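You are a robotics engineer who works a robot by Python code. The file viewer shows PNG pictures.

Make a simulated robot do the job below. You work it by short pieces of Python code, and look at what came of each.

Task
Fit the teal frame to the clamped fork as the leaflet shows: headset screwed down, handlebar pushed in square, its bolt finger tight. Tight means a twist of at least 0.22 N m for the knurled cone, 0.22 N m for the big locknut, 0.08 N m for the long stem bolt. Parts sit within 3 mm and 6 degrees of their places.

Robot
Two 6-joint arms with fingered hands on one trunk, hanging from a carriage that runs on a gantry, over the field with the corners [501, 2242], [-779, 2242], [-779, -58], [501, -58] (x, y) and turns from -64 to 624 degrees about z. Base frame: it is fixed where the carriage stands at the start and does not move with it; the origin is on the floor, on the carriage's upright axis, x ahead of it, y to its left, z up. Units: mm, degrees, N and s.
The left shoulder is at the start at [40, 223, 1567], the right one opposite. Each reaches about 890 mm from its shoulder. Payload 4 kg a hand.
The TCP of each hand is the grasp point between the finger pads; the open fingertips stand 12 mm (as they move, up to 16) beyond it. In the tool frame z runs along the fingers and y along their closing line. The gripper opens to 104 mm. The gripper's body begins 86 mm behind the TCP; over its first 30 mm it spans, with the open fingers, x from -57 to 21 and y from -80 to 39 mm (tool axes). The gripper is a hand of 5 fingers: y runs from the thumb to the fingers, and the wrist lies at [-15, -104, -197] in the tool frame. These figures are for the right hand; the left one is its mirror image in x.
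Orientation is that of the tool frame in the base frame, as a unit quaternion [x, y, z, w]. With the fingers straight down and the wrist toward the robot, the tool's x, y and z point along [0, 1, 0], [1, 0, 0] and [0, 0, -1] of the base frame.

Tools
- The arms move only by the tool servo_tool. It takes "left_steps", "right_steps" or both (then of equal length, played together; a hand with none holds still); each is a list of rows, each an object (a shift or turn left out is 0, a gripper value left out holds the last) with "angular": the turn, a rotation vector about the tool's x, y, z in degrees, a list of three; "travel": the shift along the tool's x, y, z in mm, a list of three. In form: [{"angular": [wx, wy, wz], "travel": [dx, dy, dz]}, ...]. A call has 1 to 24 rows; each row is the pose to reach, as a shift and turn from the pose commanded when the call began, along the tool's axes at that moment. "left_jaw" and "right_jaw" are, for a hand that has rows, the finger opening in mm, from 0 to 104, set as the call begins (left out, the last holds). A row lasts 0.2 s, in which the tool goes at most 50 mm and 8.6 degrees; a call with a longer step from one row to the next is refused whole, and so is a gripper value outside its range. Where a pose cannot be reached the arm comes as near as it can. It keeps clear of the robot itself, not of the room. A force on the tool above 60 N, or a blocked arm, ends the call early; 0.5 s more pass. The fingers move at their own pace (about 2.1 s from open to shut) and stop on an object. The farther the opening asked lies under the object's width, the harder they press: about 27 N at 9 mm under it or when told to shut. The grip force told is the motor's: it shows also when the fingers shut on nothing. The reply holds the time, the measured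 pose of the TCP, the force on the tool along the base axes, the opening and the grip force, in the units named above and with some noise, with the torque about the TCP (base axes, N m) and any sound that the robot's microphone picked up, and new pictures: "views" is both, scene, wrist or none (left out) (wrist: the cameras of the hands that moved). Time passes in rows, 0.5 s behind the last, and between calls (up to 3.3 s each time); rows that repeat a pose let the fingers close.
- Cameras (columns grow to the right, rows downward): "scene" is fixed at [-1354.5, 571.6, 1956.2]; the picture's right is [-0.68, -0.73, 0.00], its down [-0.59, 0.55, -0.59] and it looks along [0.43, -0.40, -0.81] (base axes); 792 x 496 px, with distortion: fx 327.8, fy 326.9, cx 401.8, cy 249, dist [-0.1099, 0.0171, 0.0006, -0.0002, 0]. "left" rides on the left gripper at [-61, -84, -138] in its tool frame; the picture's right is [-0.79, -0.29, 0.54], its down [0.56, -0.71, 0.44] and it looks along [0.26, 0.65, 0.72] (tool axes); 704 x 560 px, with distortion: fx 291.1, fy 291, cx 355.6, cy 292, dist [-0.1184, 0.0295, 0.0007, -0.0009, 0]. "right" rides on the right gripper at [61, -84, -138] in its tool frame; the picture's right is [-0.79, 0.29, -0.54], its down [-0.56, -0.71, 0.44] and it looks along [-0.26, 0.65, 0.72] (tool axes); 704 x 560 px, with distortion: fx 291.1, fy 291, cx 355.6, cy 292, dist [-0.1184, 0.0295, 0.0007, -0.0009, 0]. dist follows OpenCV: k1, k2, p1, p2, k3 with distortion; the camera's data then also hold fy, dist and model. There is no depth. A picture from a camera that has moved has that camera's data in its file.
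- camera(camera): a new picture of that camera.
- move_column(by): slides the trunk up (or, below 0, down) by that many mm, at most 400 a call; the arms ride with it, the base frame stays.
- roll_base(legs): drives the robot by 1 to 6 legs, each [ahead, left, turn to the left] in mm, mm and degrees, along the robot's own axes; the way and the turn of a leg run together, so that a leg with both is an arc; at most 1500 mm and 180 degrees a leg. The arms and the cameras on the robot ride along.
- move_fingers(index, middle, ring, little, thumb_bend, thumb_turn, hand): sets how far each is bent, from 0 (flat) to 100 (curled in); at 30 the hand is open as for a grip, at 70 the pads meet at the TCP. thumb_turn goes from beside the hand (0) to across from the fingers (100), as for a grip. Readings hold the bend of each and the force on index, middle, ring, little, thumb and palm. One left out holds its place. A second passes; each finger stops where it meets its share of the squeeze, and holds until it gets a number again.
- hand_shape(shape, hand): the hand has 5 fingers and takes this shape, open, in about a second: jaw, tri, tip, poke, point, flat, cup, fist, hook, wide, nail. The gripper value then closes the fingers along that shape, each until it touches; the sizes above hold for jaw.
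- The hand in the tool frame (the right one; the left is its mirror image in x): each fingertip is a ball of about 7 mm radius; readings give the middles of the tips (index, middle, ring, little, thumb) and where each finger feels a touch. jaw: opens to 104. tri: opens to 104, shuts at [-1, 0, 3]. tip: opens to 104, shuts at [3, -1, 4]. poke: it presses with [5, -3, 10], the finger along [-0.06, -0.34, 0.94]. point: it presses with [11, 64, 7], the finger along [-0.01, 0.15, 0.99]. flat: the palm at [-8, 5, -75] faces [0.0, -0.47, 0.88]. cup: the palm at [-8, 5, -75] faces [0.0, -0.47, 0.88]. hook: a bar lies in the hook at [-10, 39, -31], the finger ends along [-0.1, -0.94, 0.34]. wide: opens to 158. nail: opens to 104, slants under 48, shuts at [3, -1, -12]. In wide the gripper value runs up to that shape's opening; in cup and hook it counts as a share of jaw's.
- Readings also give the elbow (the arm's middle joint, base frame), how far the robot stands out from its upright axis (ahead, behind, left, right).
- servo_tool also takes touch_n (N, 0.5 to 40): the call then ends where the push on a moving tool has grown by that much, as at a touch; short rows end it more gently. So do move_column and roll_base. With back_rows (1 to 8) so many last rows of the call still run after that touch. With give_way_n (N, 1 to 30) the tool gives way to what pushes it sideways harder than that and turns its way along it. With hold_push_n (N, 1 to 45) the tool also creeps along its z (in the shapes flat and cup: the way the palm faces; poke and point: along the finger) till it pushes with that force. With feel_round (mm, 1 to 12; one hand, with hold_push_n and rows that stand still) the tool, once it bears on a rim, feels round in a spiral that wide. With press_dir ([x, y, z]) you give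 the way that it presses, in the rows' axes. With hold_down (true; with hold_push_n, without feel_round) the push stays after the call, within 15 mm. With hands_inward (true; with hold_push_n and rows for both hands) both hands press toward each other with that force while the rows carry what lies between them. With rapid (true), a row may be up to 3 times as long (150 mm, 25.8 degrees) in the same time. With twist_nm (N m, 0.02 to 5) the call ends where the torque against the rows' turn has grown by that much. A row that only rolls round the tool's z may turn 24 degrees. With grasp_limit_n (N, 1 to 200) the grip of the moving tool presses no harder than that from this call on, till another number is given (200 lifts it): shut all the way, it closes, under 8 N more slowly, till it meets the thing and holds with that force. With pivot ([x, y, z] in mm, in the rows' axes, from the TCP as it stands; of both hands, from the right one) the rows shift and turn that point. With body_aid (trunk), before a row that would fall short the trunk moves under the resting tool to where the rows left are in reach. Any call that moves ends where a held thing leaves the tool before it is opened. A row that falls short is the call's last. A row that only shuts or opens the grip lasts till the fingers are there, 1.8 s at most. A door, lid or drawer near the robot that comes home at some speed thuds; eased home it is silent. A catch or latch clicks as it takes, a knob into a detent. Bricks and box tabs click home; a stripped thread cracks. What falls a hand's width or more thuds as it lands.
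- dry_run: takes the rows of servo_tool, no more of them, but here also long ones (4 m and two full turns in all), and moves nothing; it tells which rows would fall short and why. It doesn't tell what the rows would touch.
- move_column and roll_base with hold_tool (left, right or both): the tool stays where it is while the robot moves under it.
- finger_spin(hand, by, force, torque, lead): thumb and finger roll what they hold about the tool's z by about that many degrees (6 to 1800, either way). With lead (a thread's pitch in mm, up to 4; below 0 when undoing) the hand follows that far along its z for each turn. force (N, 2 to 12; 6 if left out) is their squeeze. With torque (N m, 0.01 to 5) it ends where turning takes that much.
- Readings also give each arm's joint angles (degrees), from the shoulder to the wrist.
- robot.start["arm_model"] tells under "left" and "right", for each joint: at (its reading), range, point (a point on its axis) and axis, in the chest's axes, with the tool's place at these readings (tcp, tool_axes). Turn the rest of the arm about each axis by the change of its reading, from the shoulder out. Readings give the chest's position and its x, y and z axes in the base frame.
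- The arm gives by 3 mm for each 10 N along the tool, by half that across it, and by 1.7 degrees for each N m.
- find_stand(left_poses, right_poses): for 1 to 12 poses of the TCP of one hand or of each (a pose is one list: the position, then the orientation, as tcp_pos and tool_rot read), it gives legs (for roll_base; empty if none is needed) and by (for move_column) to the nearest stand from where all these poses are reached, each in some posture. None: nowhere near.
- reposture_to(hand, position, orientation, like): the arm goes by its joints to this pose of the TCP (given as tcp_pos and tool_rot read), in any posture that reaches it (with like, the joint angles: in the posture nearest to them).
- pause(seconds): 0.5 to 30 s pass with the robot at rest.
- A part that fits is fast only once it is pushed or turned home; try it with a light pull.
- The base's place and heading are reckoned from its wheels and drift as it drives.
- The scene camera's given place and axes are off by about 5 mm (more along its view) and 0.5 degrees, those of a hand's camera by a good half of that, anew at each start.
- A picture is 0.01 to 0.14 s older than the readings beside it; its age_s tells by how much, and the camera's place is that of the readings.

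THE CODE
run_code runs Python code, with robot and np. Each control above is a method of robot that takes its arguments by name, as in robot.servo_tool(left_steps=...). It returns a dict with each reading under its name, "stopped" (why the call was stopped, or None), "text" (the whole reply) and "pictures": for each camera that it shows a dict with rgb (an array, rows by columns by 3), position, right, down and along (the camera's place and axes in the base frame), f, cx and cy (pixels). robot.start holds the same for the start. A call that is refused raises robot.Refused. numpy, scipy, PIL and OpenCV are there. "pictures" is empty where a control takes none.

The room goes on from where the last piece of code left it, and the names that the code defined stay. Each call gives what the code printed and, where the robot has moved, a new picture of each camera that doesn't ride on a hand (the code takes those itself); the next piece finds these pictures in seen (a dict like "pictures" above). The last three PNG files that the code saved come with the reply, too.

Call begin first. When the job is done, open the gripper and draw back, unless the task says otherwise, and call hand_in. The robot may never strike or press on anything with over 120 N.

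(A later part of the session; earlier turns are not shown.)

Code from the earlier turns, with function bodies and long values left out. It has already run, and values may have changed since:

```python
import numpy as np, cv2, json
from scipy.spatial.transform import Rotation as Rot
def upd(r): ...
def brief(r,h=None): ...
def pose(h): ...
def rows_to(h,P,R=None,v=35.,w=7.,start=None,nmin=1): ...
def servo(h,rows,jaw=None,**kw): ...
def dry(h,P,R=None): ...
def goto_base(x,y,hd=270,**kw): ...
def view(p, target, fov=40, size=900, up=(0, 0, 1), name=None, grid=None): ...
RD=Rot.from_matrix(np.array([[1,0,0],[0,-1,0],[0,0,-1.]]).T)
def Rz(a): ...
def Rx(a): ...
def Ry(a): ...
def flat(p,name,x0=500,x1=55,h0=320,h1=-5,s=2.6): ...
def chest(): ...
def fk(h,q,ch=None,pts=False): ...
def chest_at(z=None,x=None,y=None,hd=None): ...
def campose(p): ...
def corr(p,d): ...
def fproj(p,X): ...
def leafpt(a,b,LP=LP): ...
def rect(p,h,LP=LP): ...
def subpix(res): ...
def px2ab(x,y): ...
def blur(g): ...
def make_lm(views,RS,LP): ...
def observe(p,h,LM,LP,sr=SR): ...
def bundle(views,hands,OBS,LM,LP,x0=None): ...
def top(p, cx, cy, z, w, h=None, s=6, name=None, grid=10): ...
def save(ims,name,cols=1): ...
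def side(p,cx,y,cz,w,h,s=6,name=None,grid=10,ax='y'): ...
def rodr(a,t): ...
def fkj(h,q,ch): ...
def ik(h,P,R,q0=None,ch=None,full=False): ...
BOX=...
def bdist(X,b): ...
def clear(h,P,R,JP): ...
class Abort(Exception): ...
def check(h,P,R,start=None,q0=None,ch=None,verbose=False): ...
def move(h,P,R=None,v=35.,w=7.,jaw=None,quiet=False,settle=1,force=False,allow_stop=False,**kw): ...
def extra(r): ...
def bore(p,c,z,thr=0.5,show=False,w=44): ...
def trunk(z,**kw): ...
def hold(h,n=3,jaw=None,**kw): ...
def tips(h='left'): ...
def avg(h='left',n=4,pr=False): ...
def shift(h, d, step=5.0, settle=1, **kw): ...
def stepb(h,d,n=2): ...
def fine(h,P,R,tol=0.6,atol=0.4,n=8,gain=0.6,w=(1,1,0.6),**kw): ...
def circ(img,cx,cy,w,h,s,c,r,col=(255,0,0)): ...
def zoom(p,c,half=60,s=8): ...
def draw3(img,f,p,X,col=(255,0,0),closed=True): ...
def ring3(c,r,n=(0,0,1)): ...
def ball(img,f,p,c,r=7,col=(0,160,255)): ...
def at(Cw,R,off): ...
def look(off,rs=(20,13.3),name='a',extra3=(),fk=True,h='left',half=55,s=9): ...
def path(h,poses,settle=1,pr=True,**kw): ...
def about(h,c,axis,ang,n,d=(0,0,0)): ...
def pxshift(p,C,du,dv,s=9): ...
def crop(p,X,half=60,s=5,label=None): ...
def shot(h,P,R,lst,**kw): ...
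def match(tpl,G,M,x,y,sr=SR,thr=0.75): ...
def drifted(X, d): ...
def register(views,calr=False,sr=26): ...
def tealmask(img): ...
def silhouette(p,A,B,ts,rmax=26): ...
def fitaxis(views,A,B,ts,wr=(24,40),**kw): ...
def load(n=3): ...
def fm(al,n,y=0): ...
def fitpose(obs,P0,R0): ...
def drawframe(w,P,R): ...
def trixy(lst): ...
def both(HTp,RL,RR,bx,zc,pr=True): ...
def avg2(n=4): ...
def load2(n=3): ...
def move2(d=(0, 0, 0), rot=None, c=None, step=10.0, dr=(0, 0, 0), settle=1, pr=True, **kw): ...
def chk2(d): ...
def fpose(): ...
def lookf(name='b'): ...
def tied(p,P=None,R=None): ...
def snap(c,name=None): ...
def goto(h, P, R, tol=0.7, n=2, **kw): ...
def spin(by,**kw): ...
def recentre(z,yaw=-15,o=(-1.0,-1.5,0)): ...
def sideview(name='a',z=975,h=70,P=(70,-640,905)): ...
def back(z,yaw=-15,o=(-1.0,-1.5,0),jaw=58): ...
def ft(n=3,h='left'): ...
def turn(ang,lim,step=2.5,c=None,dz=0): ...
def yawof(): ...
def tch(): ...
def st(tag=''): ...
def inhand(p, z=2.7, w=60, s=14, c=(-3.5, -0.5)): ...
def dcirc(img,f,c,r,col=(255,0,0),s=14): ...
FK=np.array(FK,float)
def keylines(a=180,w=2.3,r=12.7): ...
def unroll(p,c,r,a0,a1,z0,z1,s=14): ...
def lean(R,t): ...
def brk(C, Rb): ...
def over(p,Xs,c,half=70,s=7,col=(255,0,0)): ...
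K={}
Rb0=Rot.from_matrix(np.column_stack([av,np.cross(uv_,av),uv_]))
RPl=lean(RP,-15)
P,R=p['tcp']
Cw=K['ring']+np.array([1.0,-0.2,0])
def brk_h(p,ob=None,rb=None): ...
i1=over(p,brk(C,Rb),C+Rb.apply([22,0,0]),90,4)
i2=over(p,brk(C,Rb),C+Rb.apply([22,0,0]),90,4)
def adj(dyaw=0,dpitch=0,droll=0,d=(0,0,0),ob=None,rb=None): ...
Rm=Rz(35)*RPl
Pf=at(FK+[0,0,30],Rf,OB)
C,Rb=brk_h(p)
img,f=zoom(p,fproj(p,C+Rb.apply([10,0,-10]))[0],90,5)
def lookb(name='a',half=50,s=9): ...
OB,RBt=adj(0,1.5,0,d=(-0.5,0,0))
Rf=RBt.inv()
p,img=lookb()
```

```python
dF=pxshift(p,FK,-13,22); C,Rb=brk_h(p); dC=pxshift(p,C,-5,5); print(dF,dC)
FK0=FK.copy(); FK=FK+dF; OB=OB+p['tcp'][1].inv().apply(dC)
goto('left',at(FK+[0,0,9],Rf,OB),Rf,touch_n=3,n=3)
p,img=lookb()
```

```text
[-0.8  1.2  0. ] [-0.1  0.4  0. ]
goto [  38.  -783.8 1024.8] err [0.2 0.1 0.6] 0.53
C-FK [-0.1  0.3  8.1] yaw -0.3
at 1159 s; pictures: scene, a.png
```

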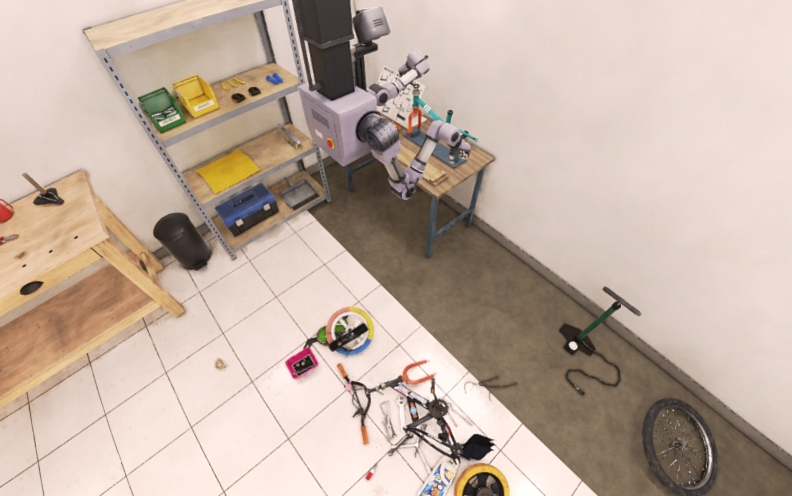

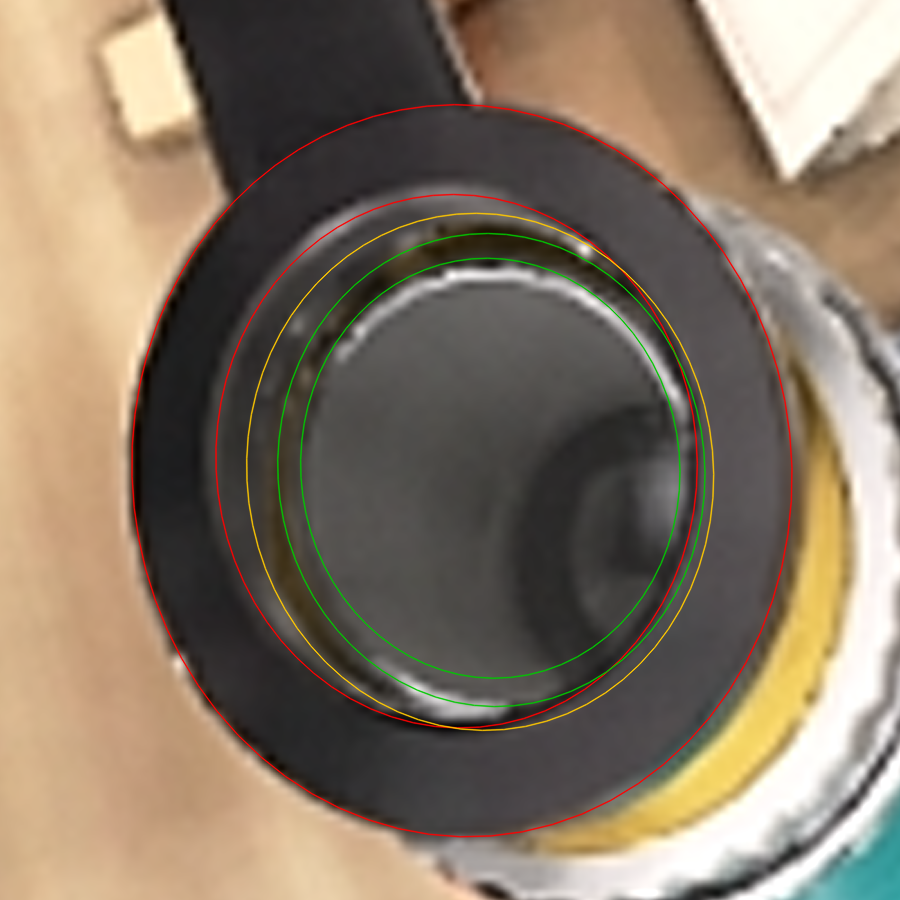

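```python
d=pxshift(p,FK,1,21); print(d)
r=shift('left',d,step=0.7,touch_n=3)
p,img=lookb()
```

```text
[-1.   0.4  0. ]
left [37.6, -783.7, 1024.4] F=[-0.7, 0.3, -0.2] T=[-0.02, -0.01, -0.03] gap=1.4 ff=[6.3, 4.7, 0.0, 0.1, 11.0, 0.1] stop=None []
C-FK [-0.8  0.2  8.1] yaw -0.3
at 1160 s; pictures: scene, a.png
```

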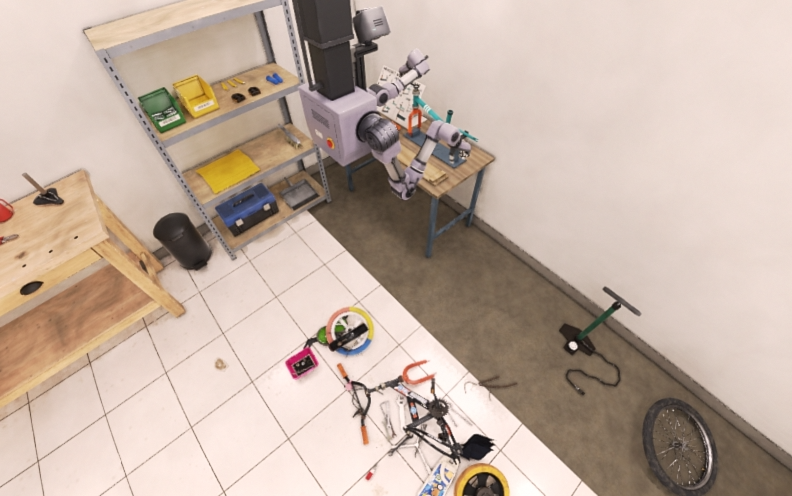

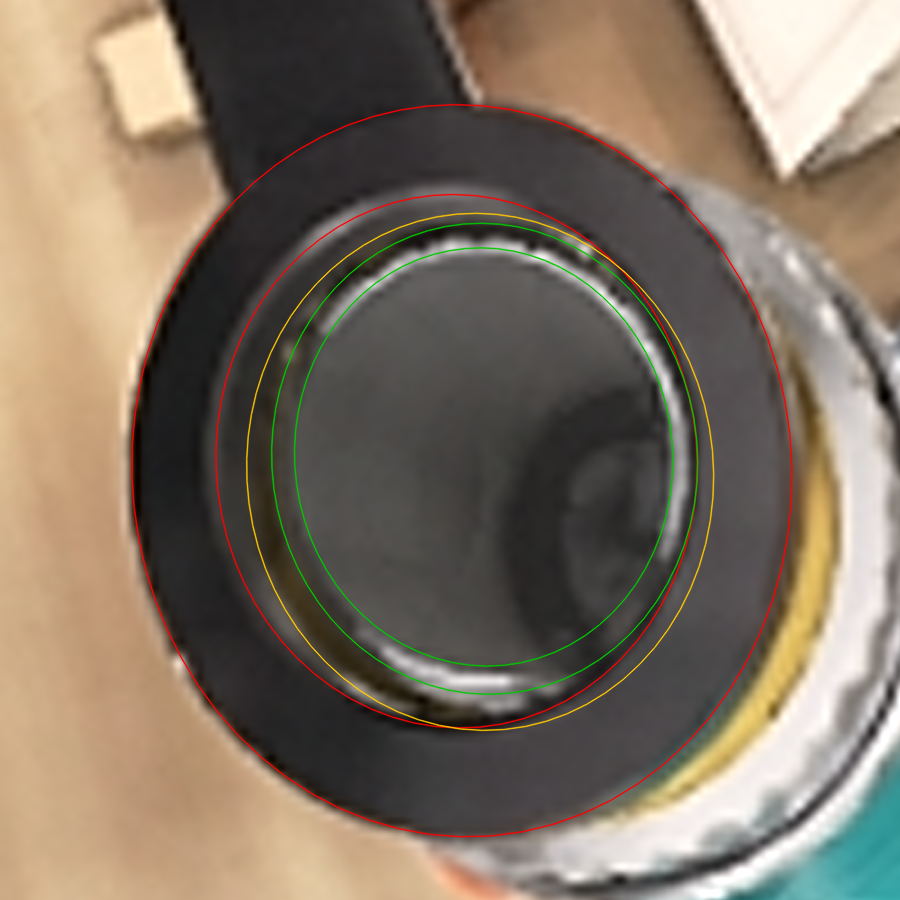

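```python
ims=[]
for d in ([0.3,0.1,-4],[0,0,-5]):
    r=shift('left',d,step=0.7,touch_n=2.5)
    p,img=lookb(None,s=8); ims.append(img)
    if r['stopped']: break
save(ims,'a',len(ims))
```

```text
left [38.3, -784.0, 1020.8] F=[0.0, 0.2, -0.4] T=[0.01, 0.01, 0.02] gap=2.4 ff=[6.3, 5.7, 0.0, 0.1, 12.0, 0.0] stop=None []
C-FK [0.2 0.4 4. ] yaw -0.2
left [37.5, -783.7, 1015.2] F=[-0.2, 0.4, -0.4] T=[-0.02, 0.02, 0.0] gap=1.8 ff=[6.0, 5.4, 0.1, 0.0, 11.1, 0.1] stop=None []
C-FK [-0.   0.9 -1.2] yaw -0.3
at 1164 s; pictures: scene, a.png
```

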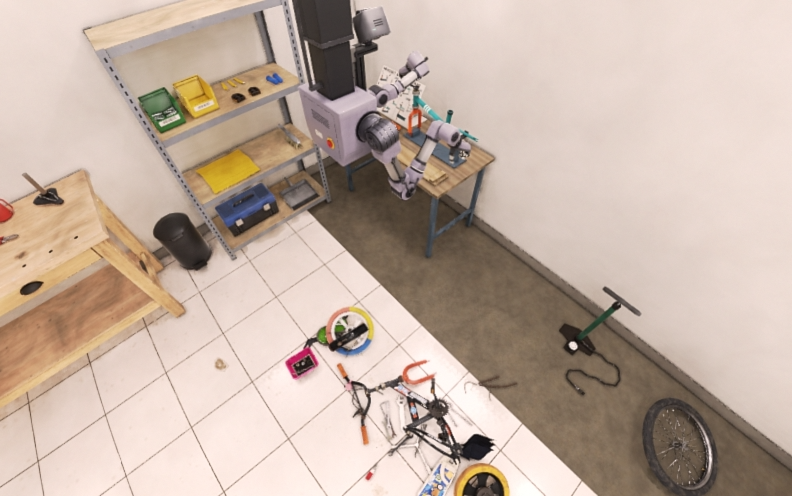

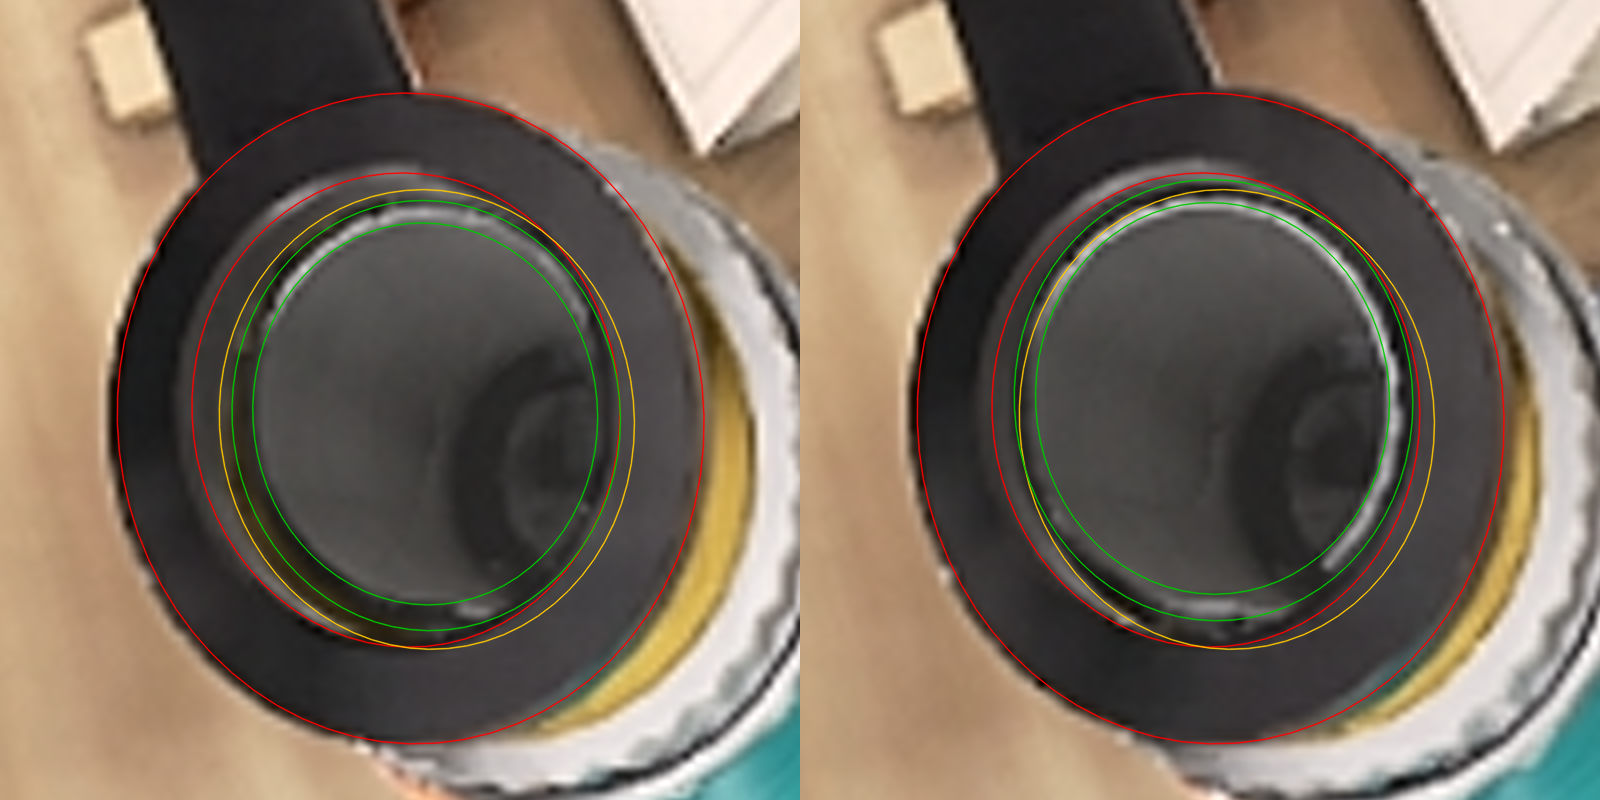

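```python
ims=[]
for d in ([0,0,-6],[0,0,-5.5]):
    r=shift('left',d,step=0.7,touch_n=2.5); st()
    p,img=lookb(None,half=65,s=6); ims.append(img)
    if r['stopped']: break
save(ims,'a',len(ims))
```

```text
left [37.9, -784.3, 1009.7] F=[0.8, 0.4, 0.2] T=[0.0, -0.01, 0.0] gap=1.8 ff=[6.1, 5.6, 0.0, 0.0, 11.2, 0.0] stop=None []
 [37.9, -784.3, 1009.7] gap 1.8 [6.1, 5.6, 0.0, 0.0, 11.2, 0.0] F [0.8, 0.4, 0.2] [[-6.9, 6.3, 5.1], [0.1, -11.3, 2.5]] ['left_touch: [[-5.8, 2.1, 4.6], [9.9, 1.2, 4.3], -, -, [1.6, -5.6, 2.9]]']
C-FK [-0.3  0.4 -6.9] yaw -0.3
left [37.9, -784.2, 1004.5] F=[0.2, 0.3, -0.5] T=[0.0, 0.02, -0.03] gap=1.9 ff=[5.7, 5.8, 0.0, 0.1, 11.2, 0.0] stop=None []
 [37.9, -784.2, 1004.5] gap 1.9 [5.7, 5.8, 0.0, 0.1, 11.2, 0.0] F [0.2, 0.3, -0.5] [[-5.4, 7.0, 3.5], [0.1, -11.3, 2.5]] ['left_touch: [[-5.5, 1.5, 4.4], [10.3, 1.0, 4.0], -, -, [-0.3, -5.9, 3.3]]']
C-FK [ -0.5   0.3 -12.4] yaw -0.3
at 1168 s; pictures: scene, a.png
```

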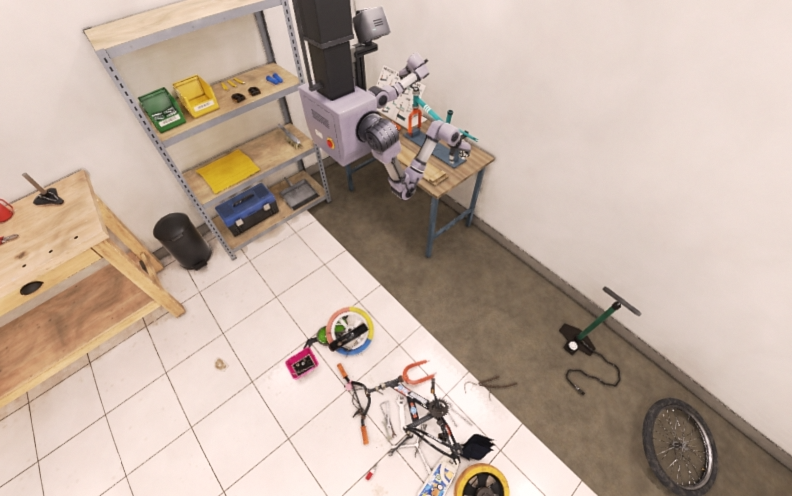

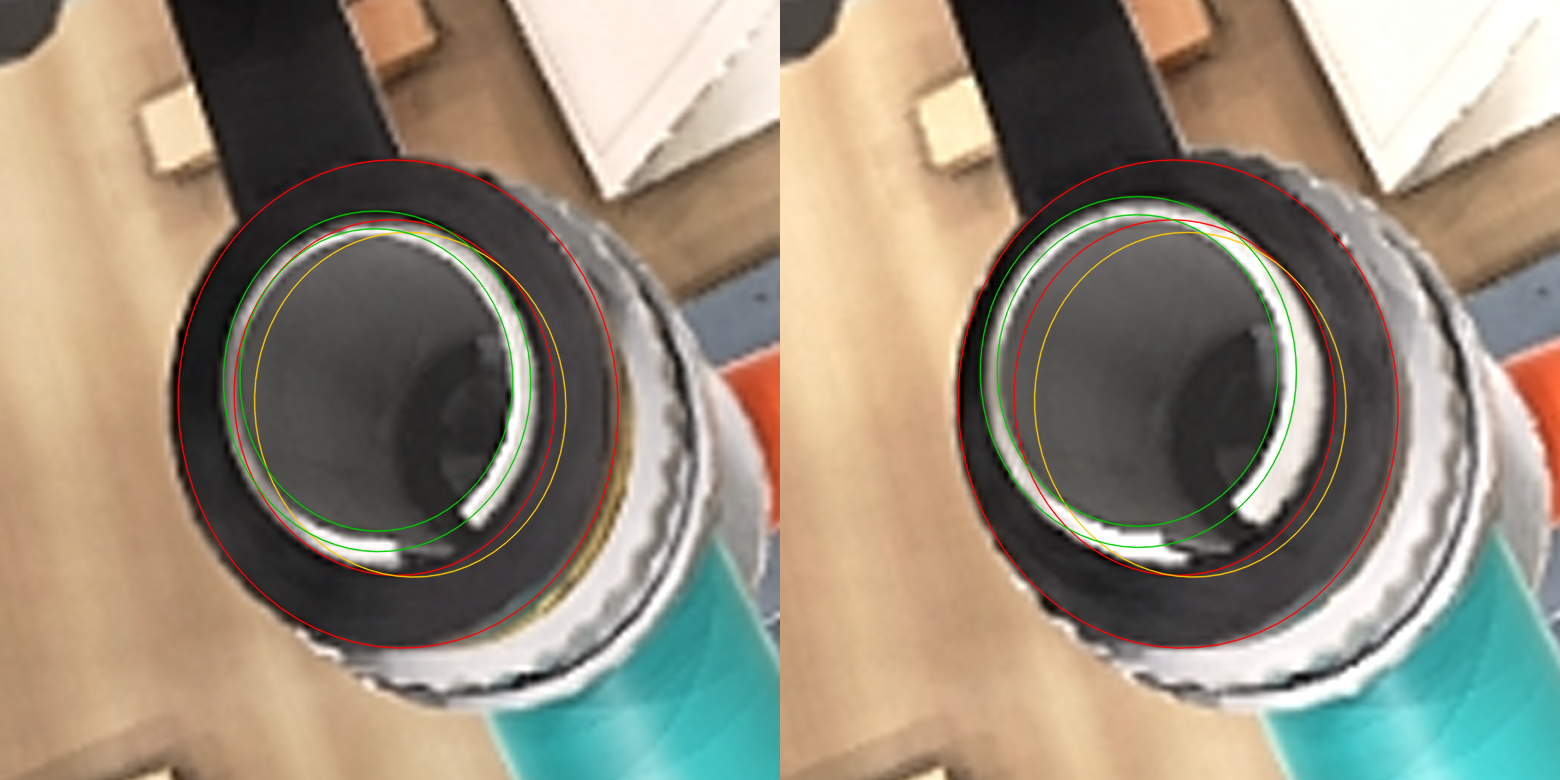

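```python
r=shift('left',[0,0,-2],step=0.5,touch_n=2.5); st()
p,i1=lookb(None,half=90,s=4)
r=hold('left',6,jaw=24); st()
p,i2=lookb(None,half=90,s=4)
save([i1,i2],'a',2)
```

```text
left [37.4, -784.6, 1003.2] F=[0.9, 0.2, -0.4] T=[0.04, -0.02, -0.03] gap=1.9 ff=[6.0, 6.8, 0.0, 0.1, 11.0, 0.1] stop=None []
 [37.4, -784.6, 1003.2] gap 1.9 [6.0, 6.8, 0.0, 0.1, 11.0, 0.1] F [0.9, 0.2, -0.4] [[-5.4, 7.0, 3.5], [0.1, -11.3, 2.5]] ['left_touch: [[-6.1, 2.2, 3.9], [10.4, 0.5, 3.5], -, -, [0.5, -6.6, 2.8]]']
C-FK [ -0.2  -0.3 -13.7] yaw -0.3
 [36.9, -784.2, 1003.7] gap 25.4 [0.1, 0.0, 0.1, 0.0, 0.0, 0.1] F [-0.9, 0.7, 0.8] [[-7.8, 19.3, 3.7], [-0.2, -20.5, 3.2]] []
C-FK [ -0.8  -0.1 -13.5] yaw -0.2
at 1172 s; pictures: scene, a.png
```

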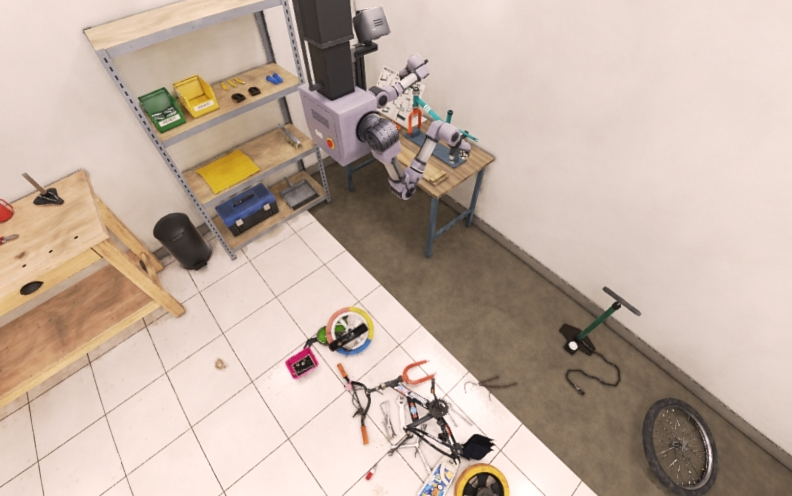

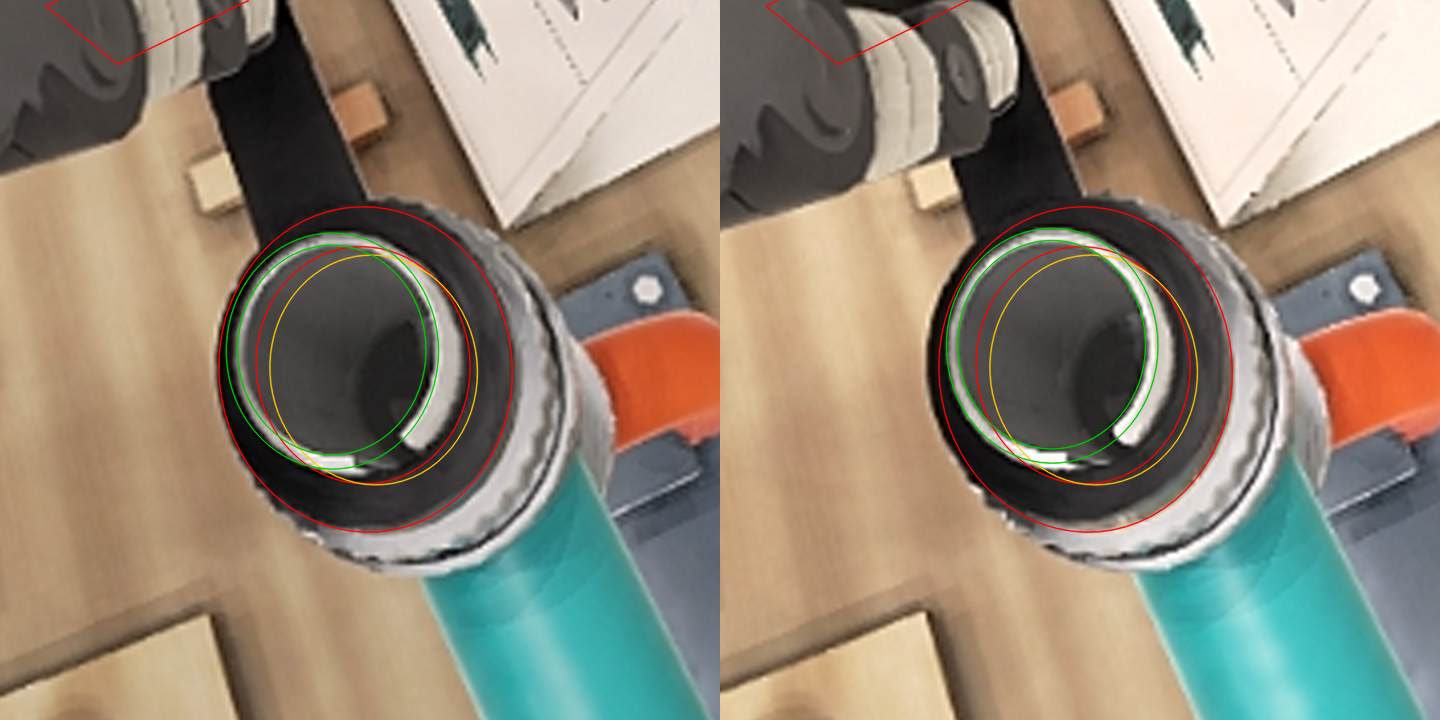

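```python
r=shift('left',[0,8,45],step=4,touch_n=3)
pa=snap('left')
move('left',[80,-680,1070],Rz(35)*RPl,quiet=True)
move('left',[100,-650,1030],RD,quiet=True)
BOX['brk']=([-40,-806,975],[45,-760,1015])
move('left',[95,-630,900],RD,quiet=True,settle=2); p2=snap('left')
i1=side(p2,0,-783,985,120,70,s=12,grid=5)
i2=top(pa,5,-783,988,120,70,s=12,grid=5)
save([i1,i2],'a')
```

```text
left [37.2, -776.5, 1047.3] F=[-0.1, -0.5, 0.3] T=[-0.03, -0.02, -0.02] gap=25.4 ff=[0.1, 0.0, 0.0, 0.0, 0.0, 0.0] stop=None []
at 1180 s; pictures: scene, a.png
```

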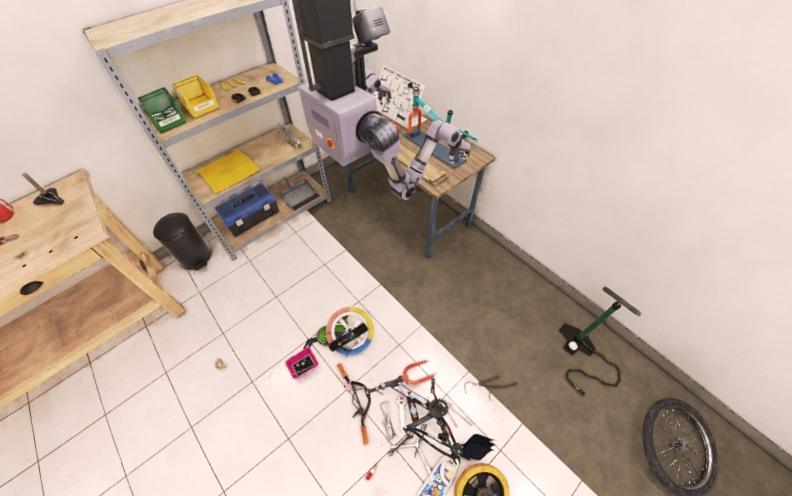

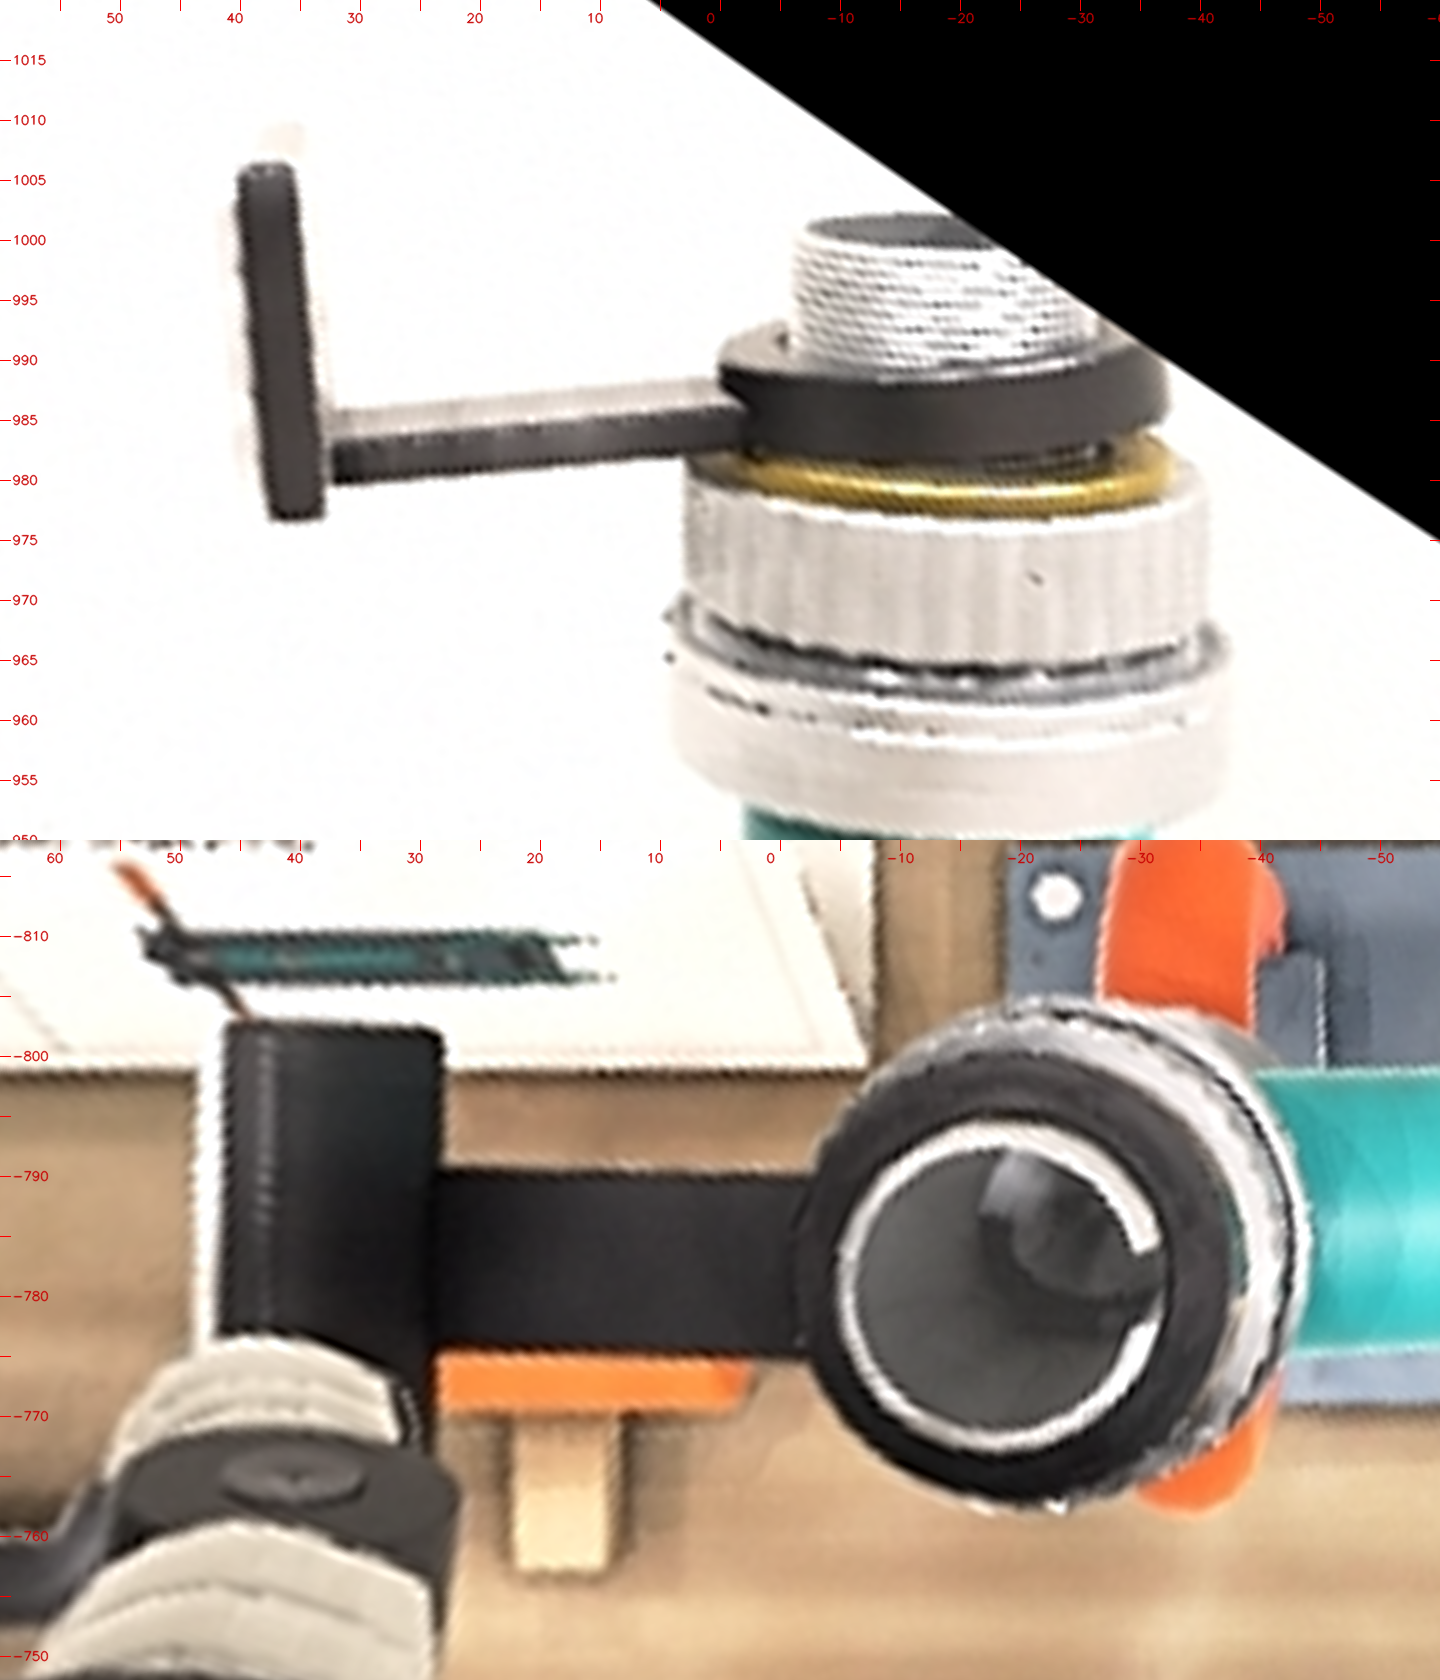

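```python
goto_base(-237,-56,-90)
r=upd(robot.hand_shape(shape='tip',hand='left')); hold('left',6,jaw=50,grasp_limit_n=8)
R30=Rz(30)*RD
move('left',[330,-540,850],R30,quiet=True)
Cn=np.array([392,-517.3,684.5])
VN=[]
shot('left',[420,-530,790],R30,VN)
shot('left',at(Cn+[0,0,48],R30,[-3.5,-1.3,3.3]),R30,VN)
ims=[top(p,392,-517,689,70,70,s=10,grid=5) for p in VN]
save(ims,'a',2); save([view(VN[1],Cn,fov=24,size=800)['rgb']],'b')
```

```text
base [-238.8, -51.2, -90.3] None [-235.7, -54.7, 1229.8]
at 1189 s; pictures: scene, a.png, b.png
```

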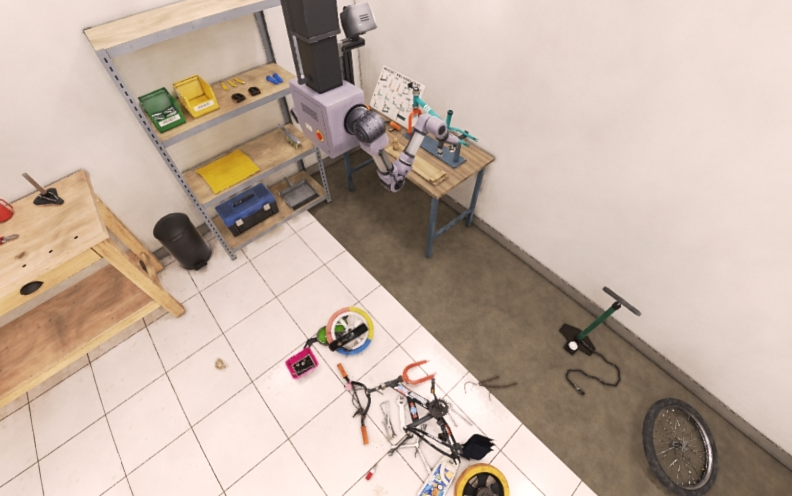

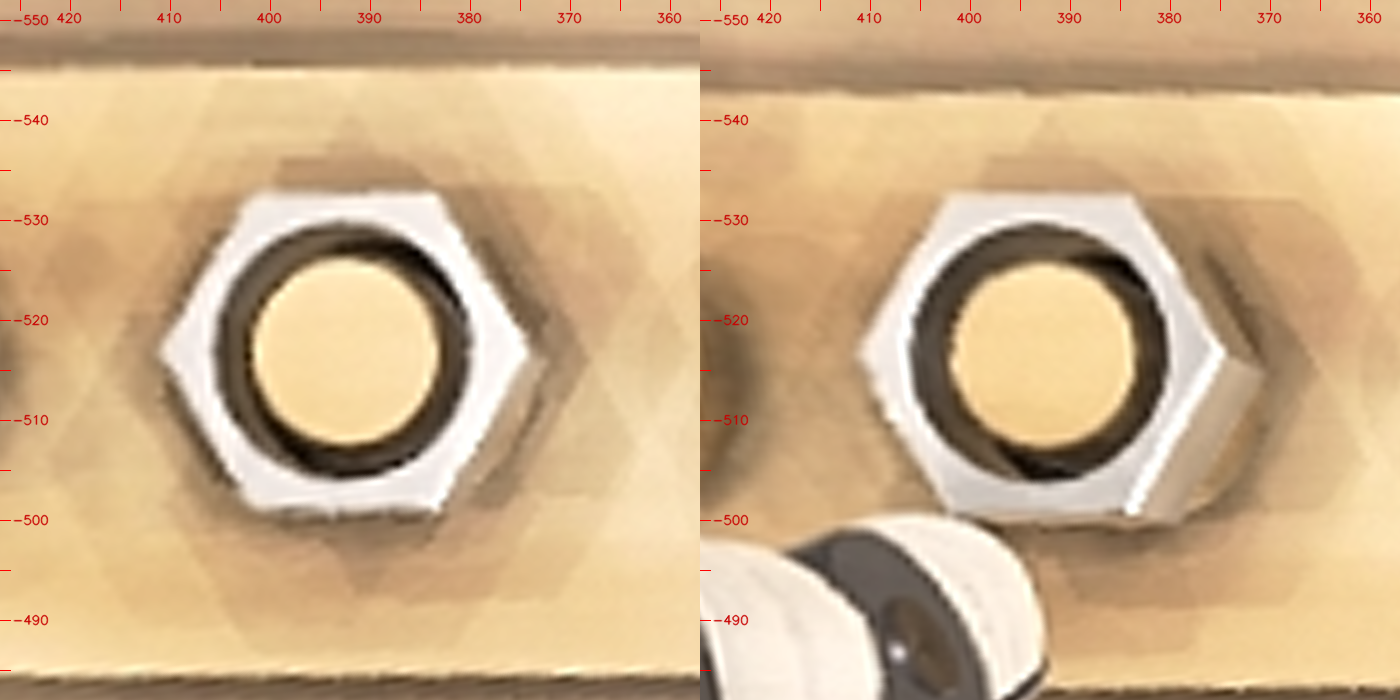

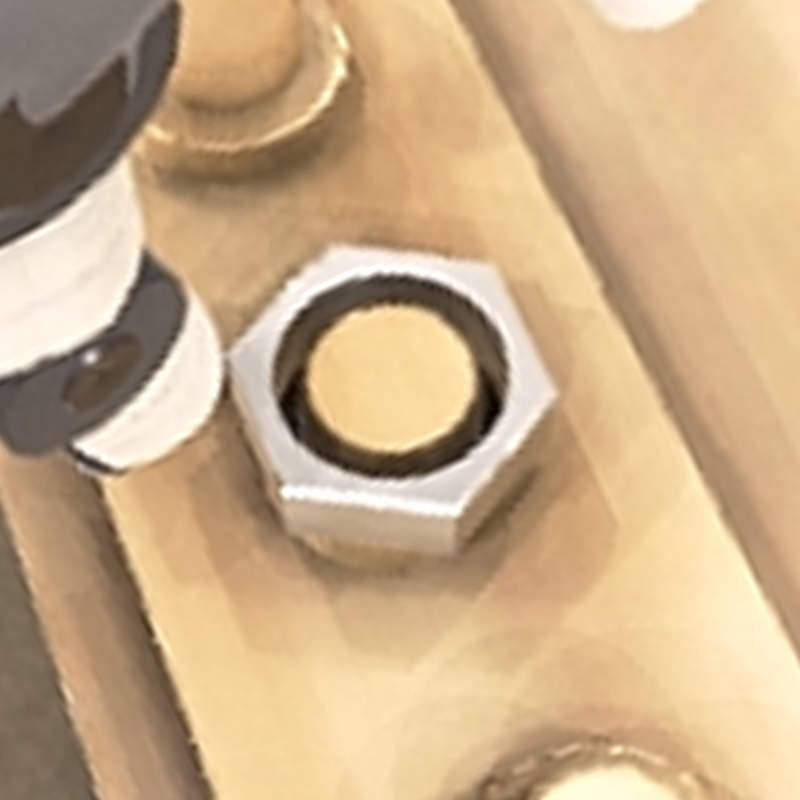

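```python
R69=Rz(69)*RD; Cn=np.array([392.8,-516.8,684.5]); Pn=at(Cn,R69,[-3.5,-1.0,3.4])
move('left',Pn+[0,0,45],R69,quiet=True)
move('left',Pn+[0,0,12],R69,v=8,quiet=True,touch_n=4)
goto('left',Pn,R69,touch_n=4)
p=snap('left'); i1=top(p,392.8,-516.8,689,80,80,s=7); circ(i1,392.8,-516.8,80,80,7,Cn,12.8); print(tips('left')[[0,4]])
r=hold('left',10,jaw=15,grasp_limit_n=8); st()
p=snap('left'); i2=top(p,392.8,-516.8,689,80,80,s=7); circ(i2,392.8,-516.8,80,80,7,Cn,12.8); Pn1=p['tcp'][0]
r=shift('left',[0,0,16],step=1.2); st()
p=snap('left'); i3=top(p,392.8,-516.8,689+p['tcp'][0][2]-Pn1[2],80,80,s=7); circ(i3,392.8,-516.8,80,80,7,Cn,12.8)
save([i1,i2,i3],'a',3); print(Pn1)
```

```text
goto [ 395.7 -512.1  687.6] err [-0.7 -1.8  0.3] 0.34
[[ 421.3 -530.2  682.9]
 [ 365.2 -499.9  684.4]]
 [395.0, -512.3, 687.7] gap 30.0 [7.0, 0.0, 0.1, 0.1, 7.0, 0.1] F [0.4, 0.2, 0.3] [[-6.9, 18.4, 4.0], [1.1, -22.2, 2.3]] ['left_touch: [[-5.7, 13.9, 3.3], -, -, -, [-0.1, -17.0, 3.0]]']
left [394.9, -514.2, 702.7] F=[0.3, -0.6, -1.0] T=[-0.02, 0.03, 0.0] gap=29.2 ff=[7.4, 0.0, 0.0, 0.0, 7.5, 0.0] stop=None []
 [394.9, -514.2, 702.7] gap 29.2 [7.4, 0.0, 0.0, 0.0, 7.5, 0.0] F [0.3, -0.6, -1.0] [[-6.7, 19.6, 4.1], [0.2, -21.5, 2.7]] ['left_touch: [[-6.0, 15.8, 3.9], -, -, -, [-1.2, -15.7, 3.3]]']
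[ 395.8 -512.1  687.5]
at 1201 s; pictures: scene, a.png
```

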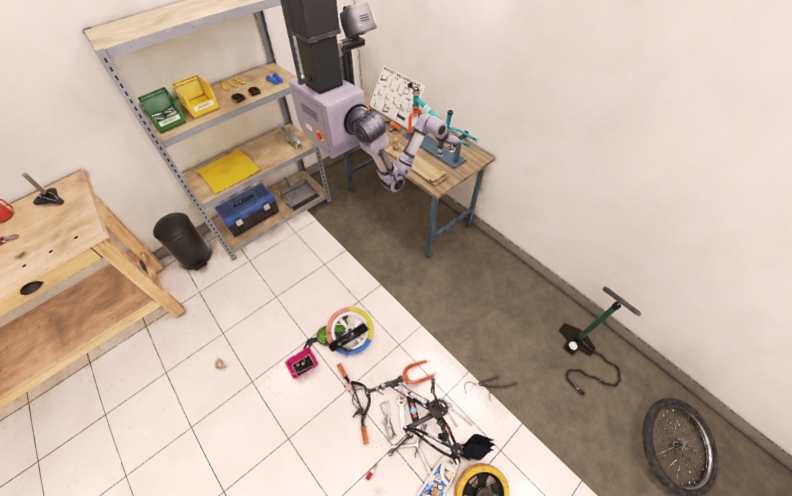

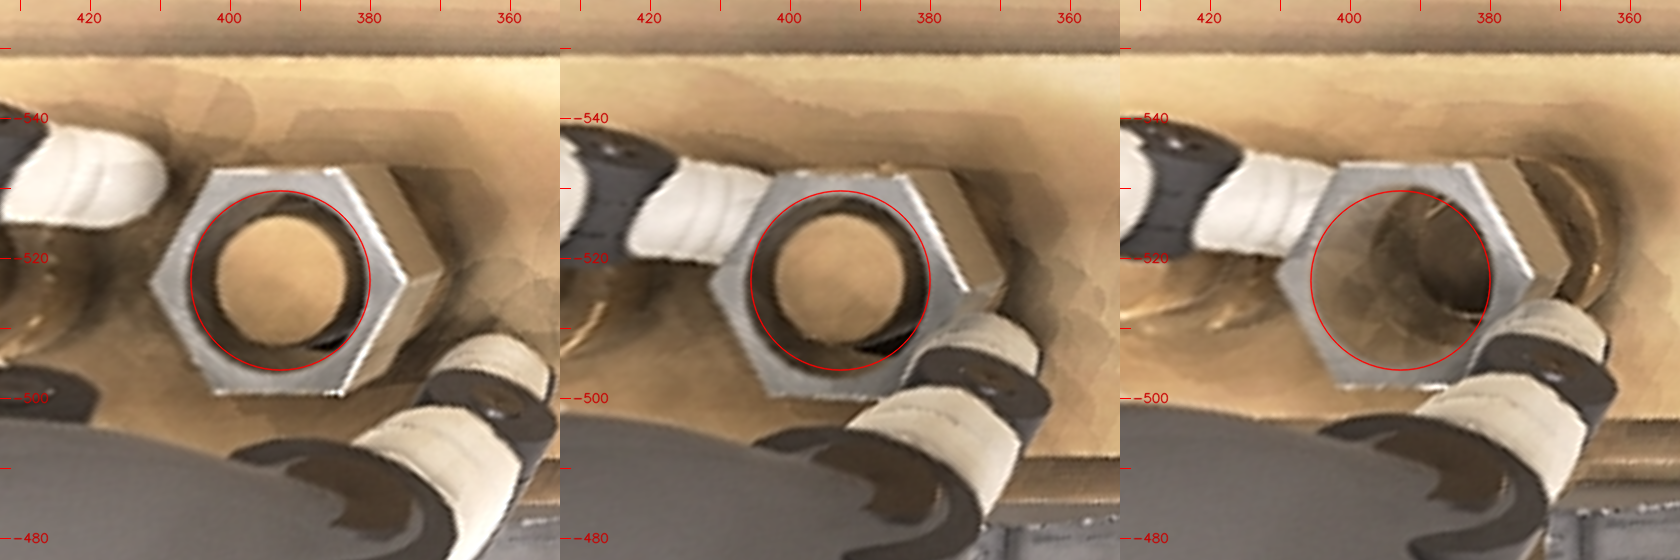

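```python
P,R=p['tcp']; ON=R.inv().apply(np.array([393.0,-517.7,689+P[2]-Pn1[2]])-P); print(ON)
r=shift('left',[0,0,50],step=8)
move('left',[280,-540,900],Rz(45)*RD,v=25,w=5,quiet=True)
move('left',[100,-660,1060],Rz(5)*RD,v=25,w=5,quiet=True)
RN=Rz(-8)*RD; FK=FK0.copy()
move('left',at(FK+[0,0,45],RN,ON),RN,v=15,w=4,quiet=True,settle=2); st()
pA,i1=look(ON,(12.8,),None,s=7)
goto('left',at(FK+[0,0,20],RN,ON),RN,touch_n=3)
pB,i2=look(ON,(12.8,),None,s=7); save([i1,i2],'a',2)
img,f,g=inhand(pB,ON[2]); dcirc(img,f,ON,12.8); dcirc(img,f,ON,16); save([img],'b')
```

```text
[-5.1 -0.2 -1.5]
left [396.8, -512.3, 753.7] F=[-0.3, -0.1, -0.4] T=[-0.02, 0.02, -0.03] gap=28.8 ff=[7.0, 0.0, 0.0, 0.1, 7.0, 0.1] stop=None []
 [-13.6, -784.2, 1041.2] gap 28.8 [7.1, 0.0, 0.0, 0.0, 7.0, 0.0] F [0.5, 0.2, -1.1] [[-7.1, 18.8, 4.0], [1.1, -22.6, 2.8]] ['left_touch: [[-5.9, 15.4, 3.4], -, -, -, [-0.5, -15.7, 3.2]]']
goto [ -14.1 -783.5 1018.6] err [ 0.8 -0.4  0.3] 0.12
at 1212 s; pictures: scene, a.png, b.png
```

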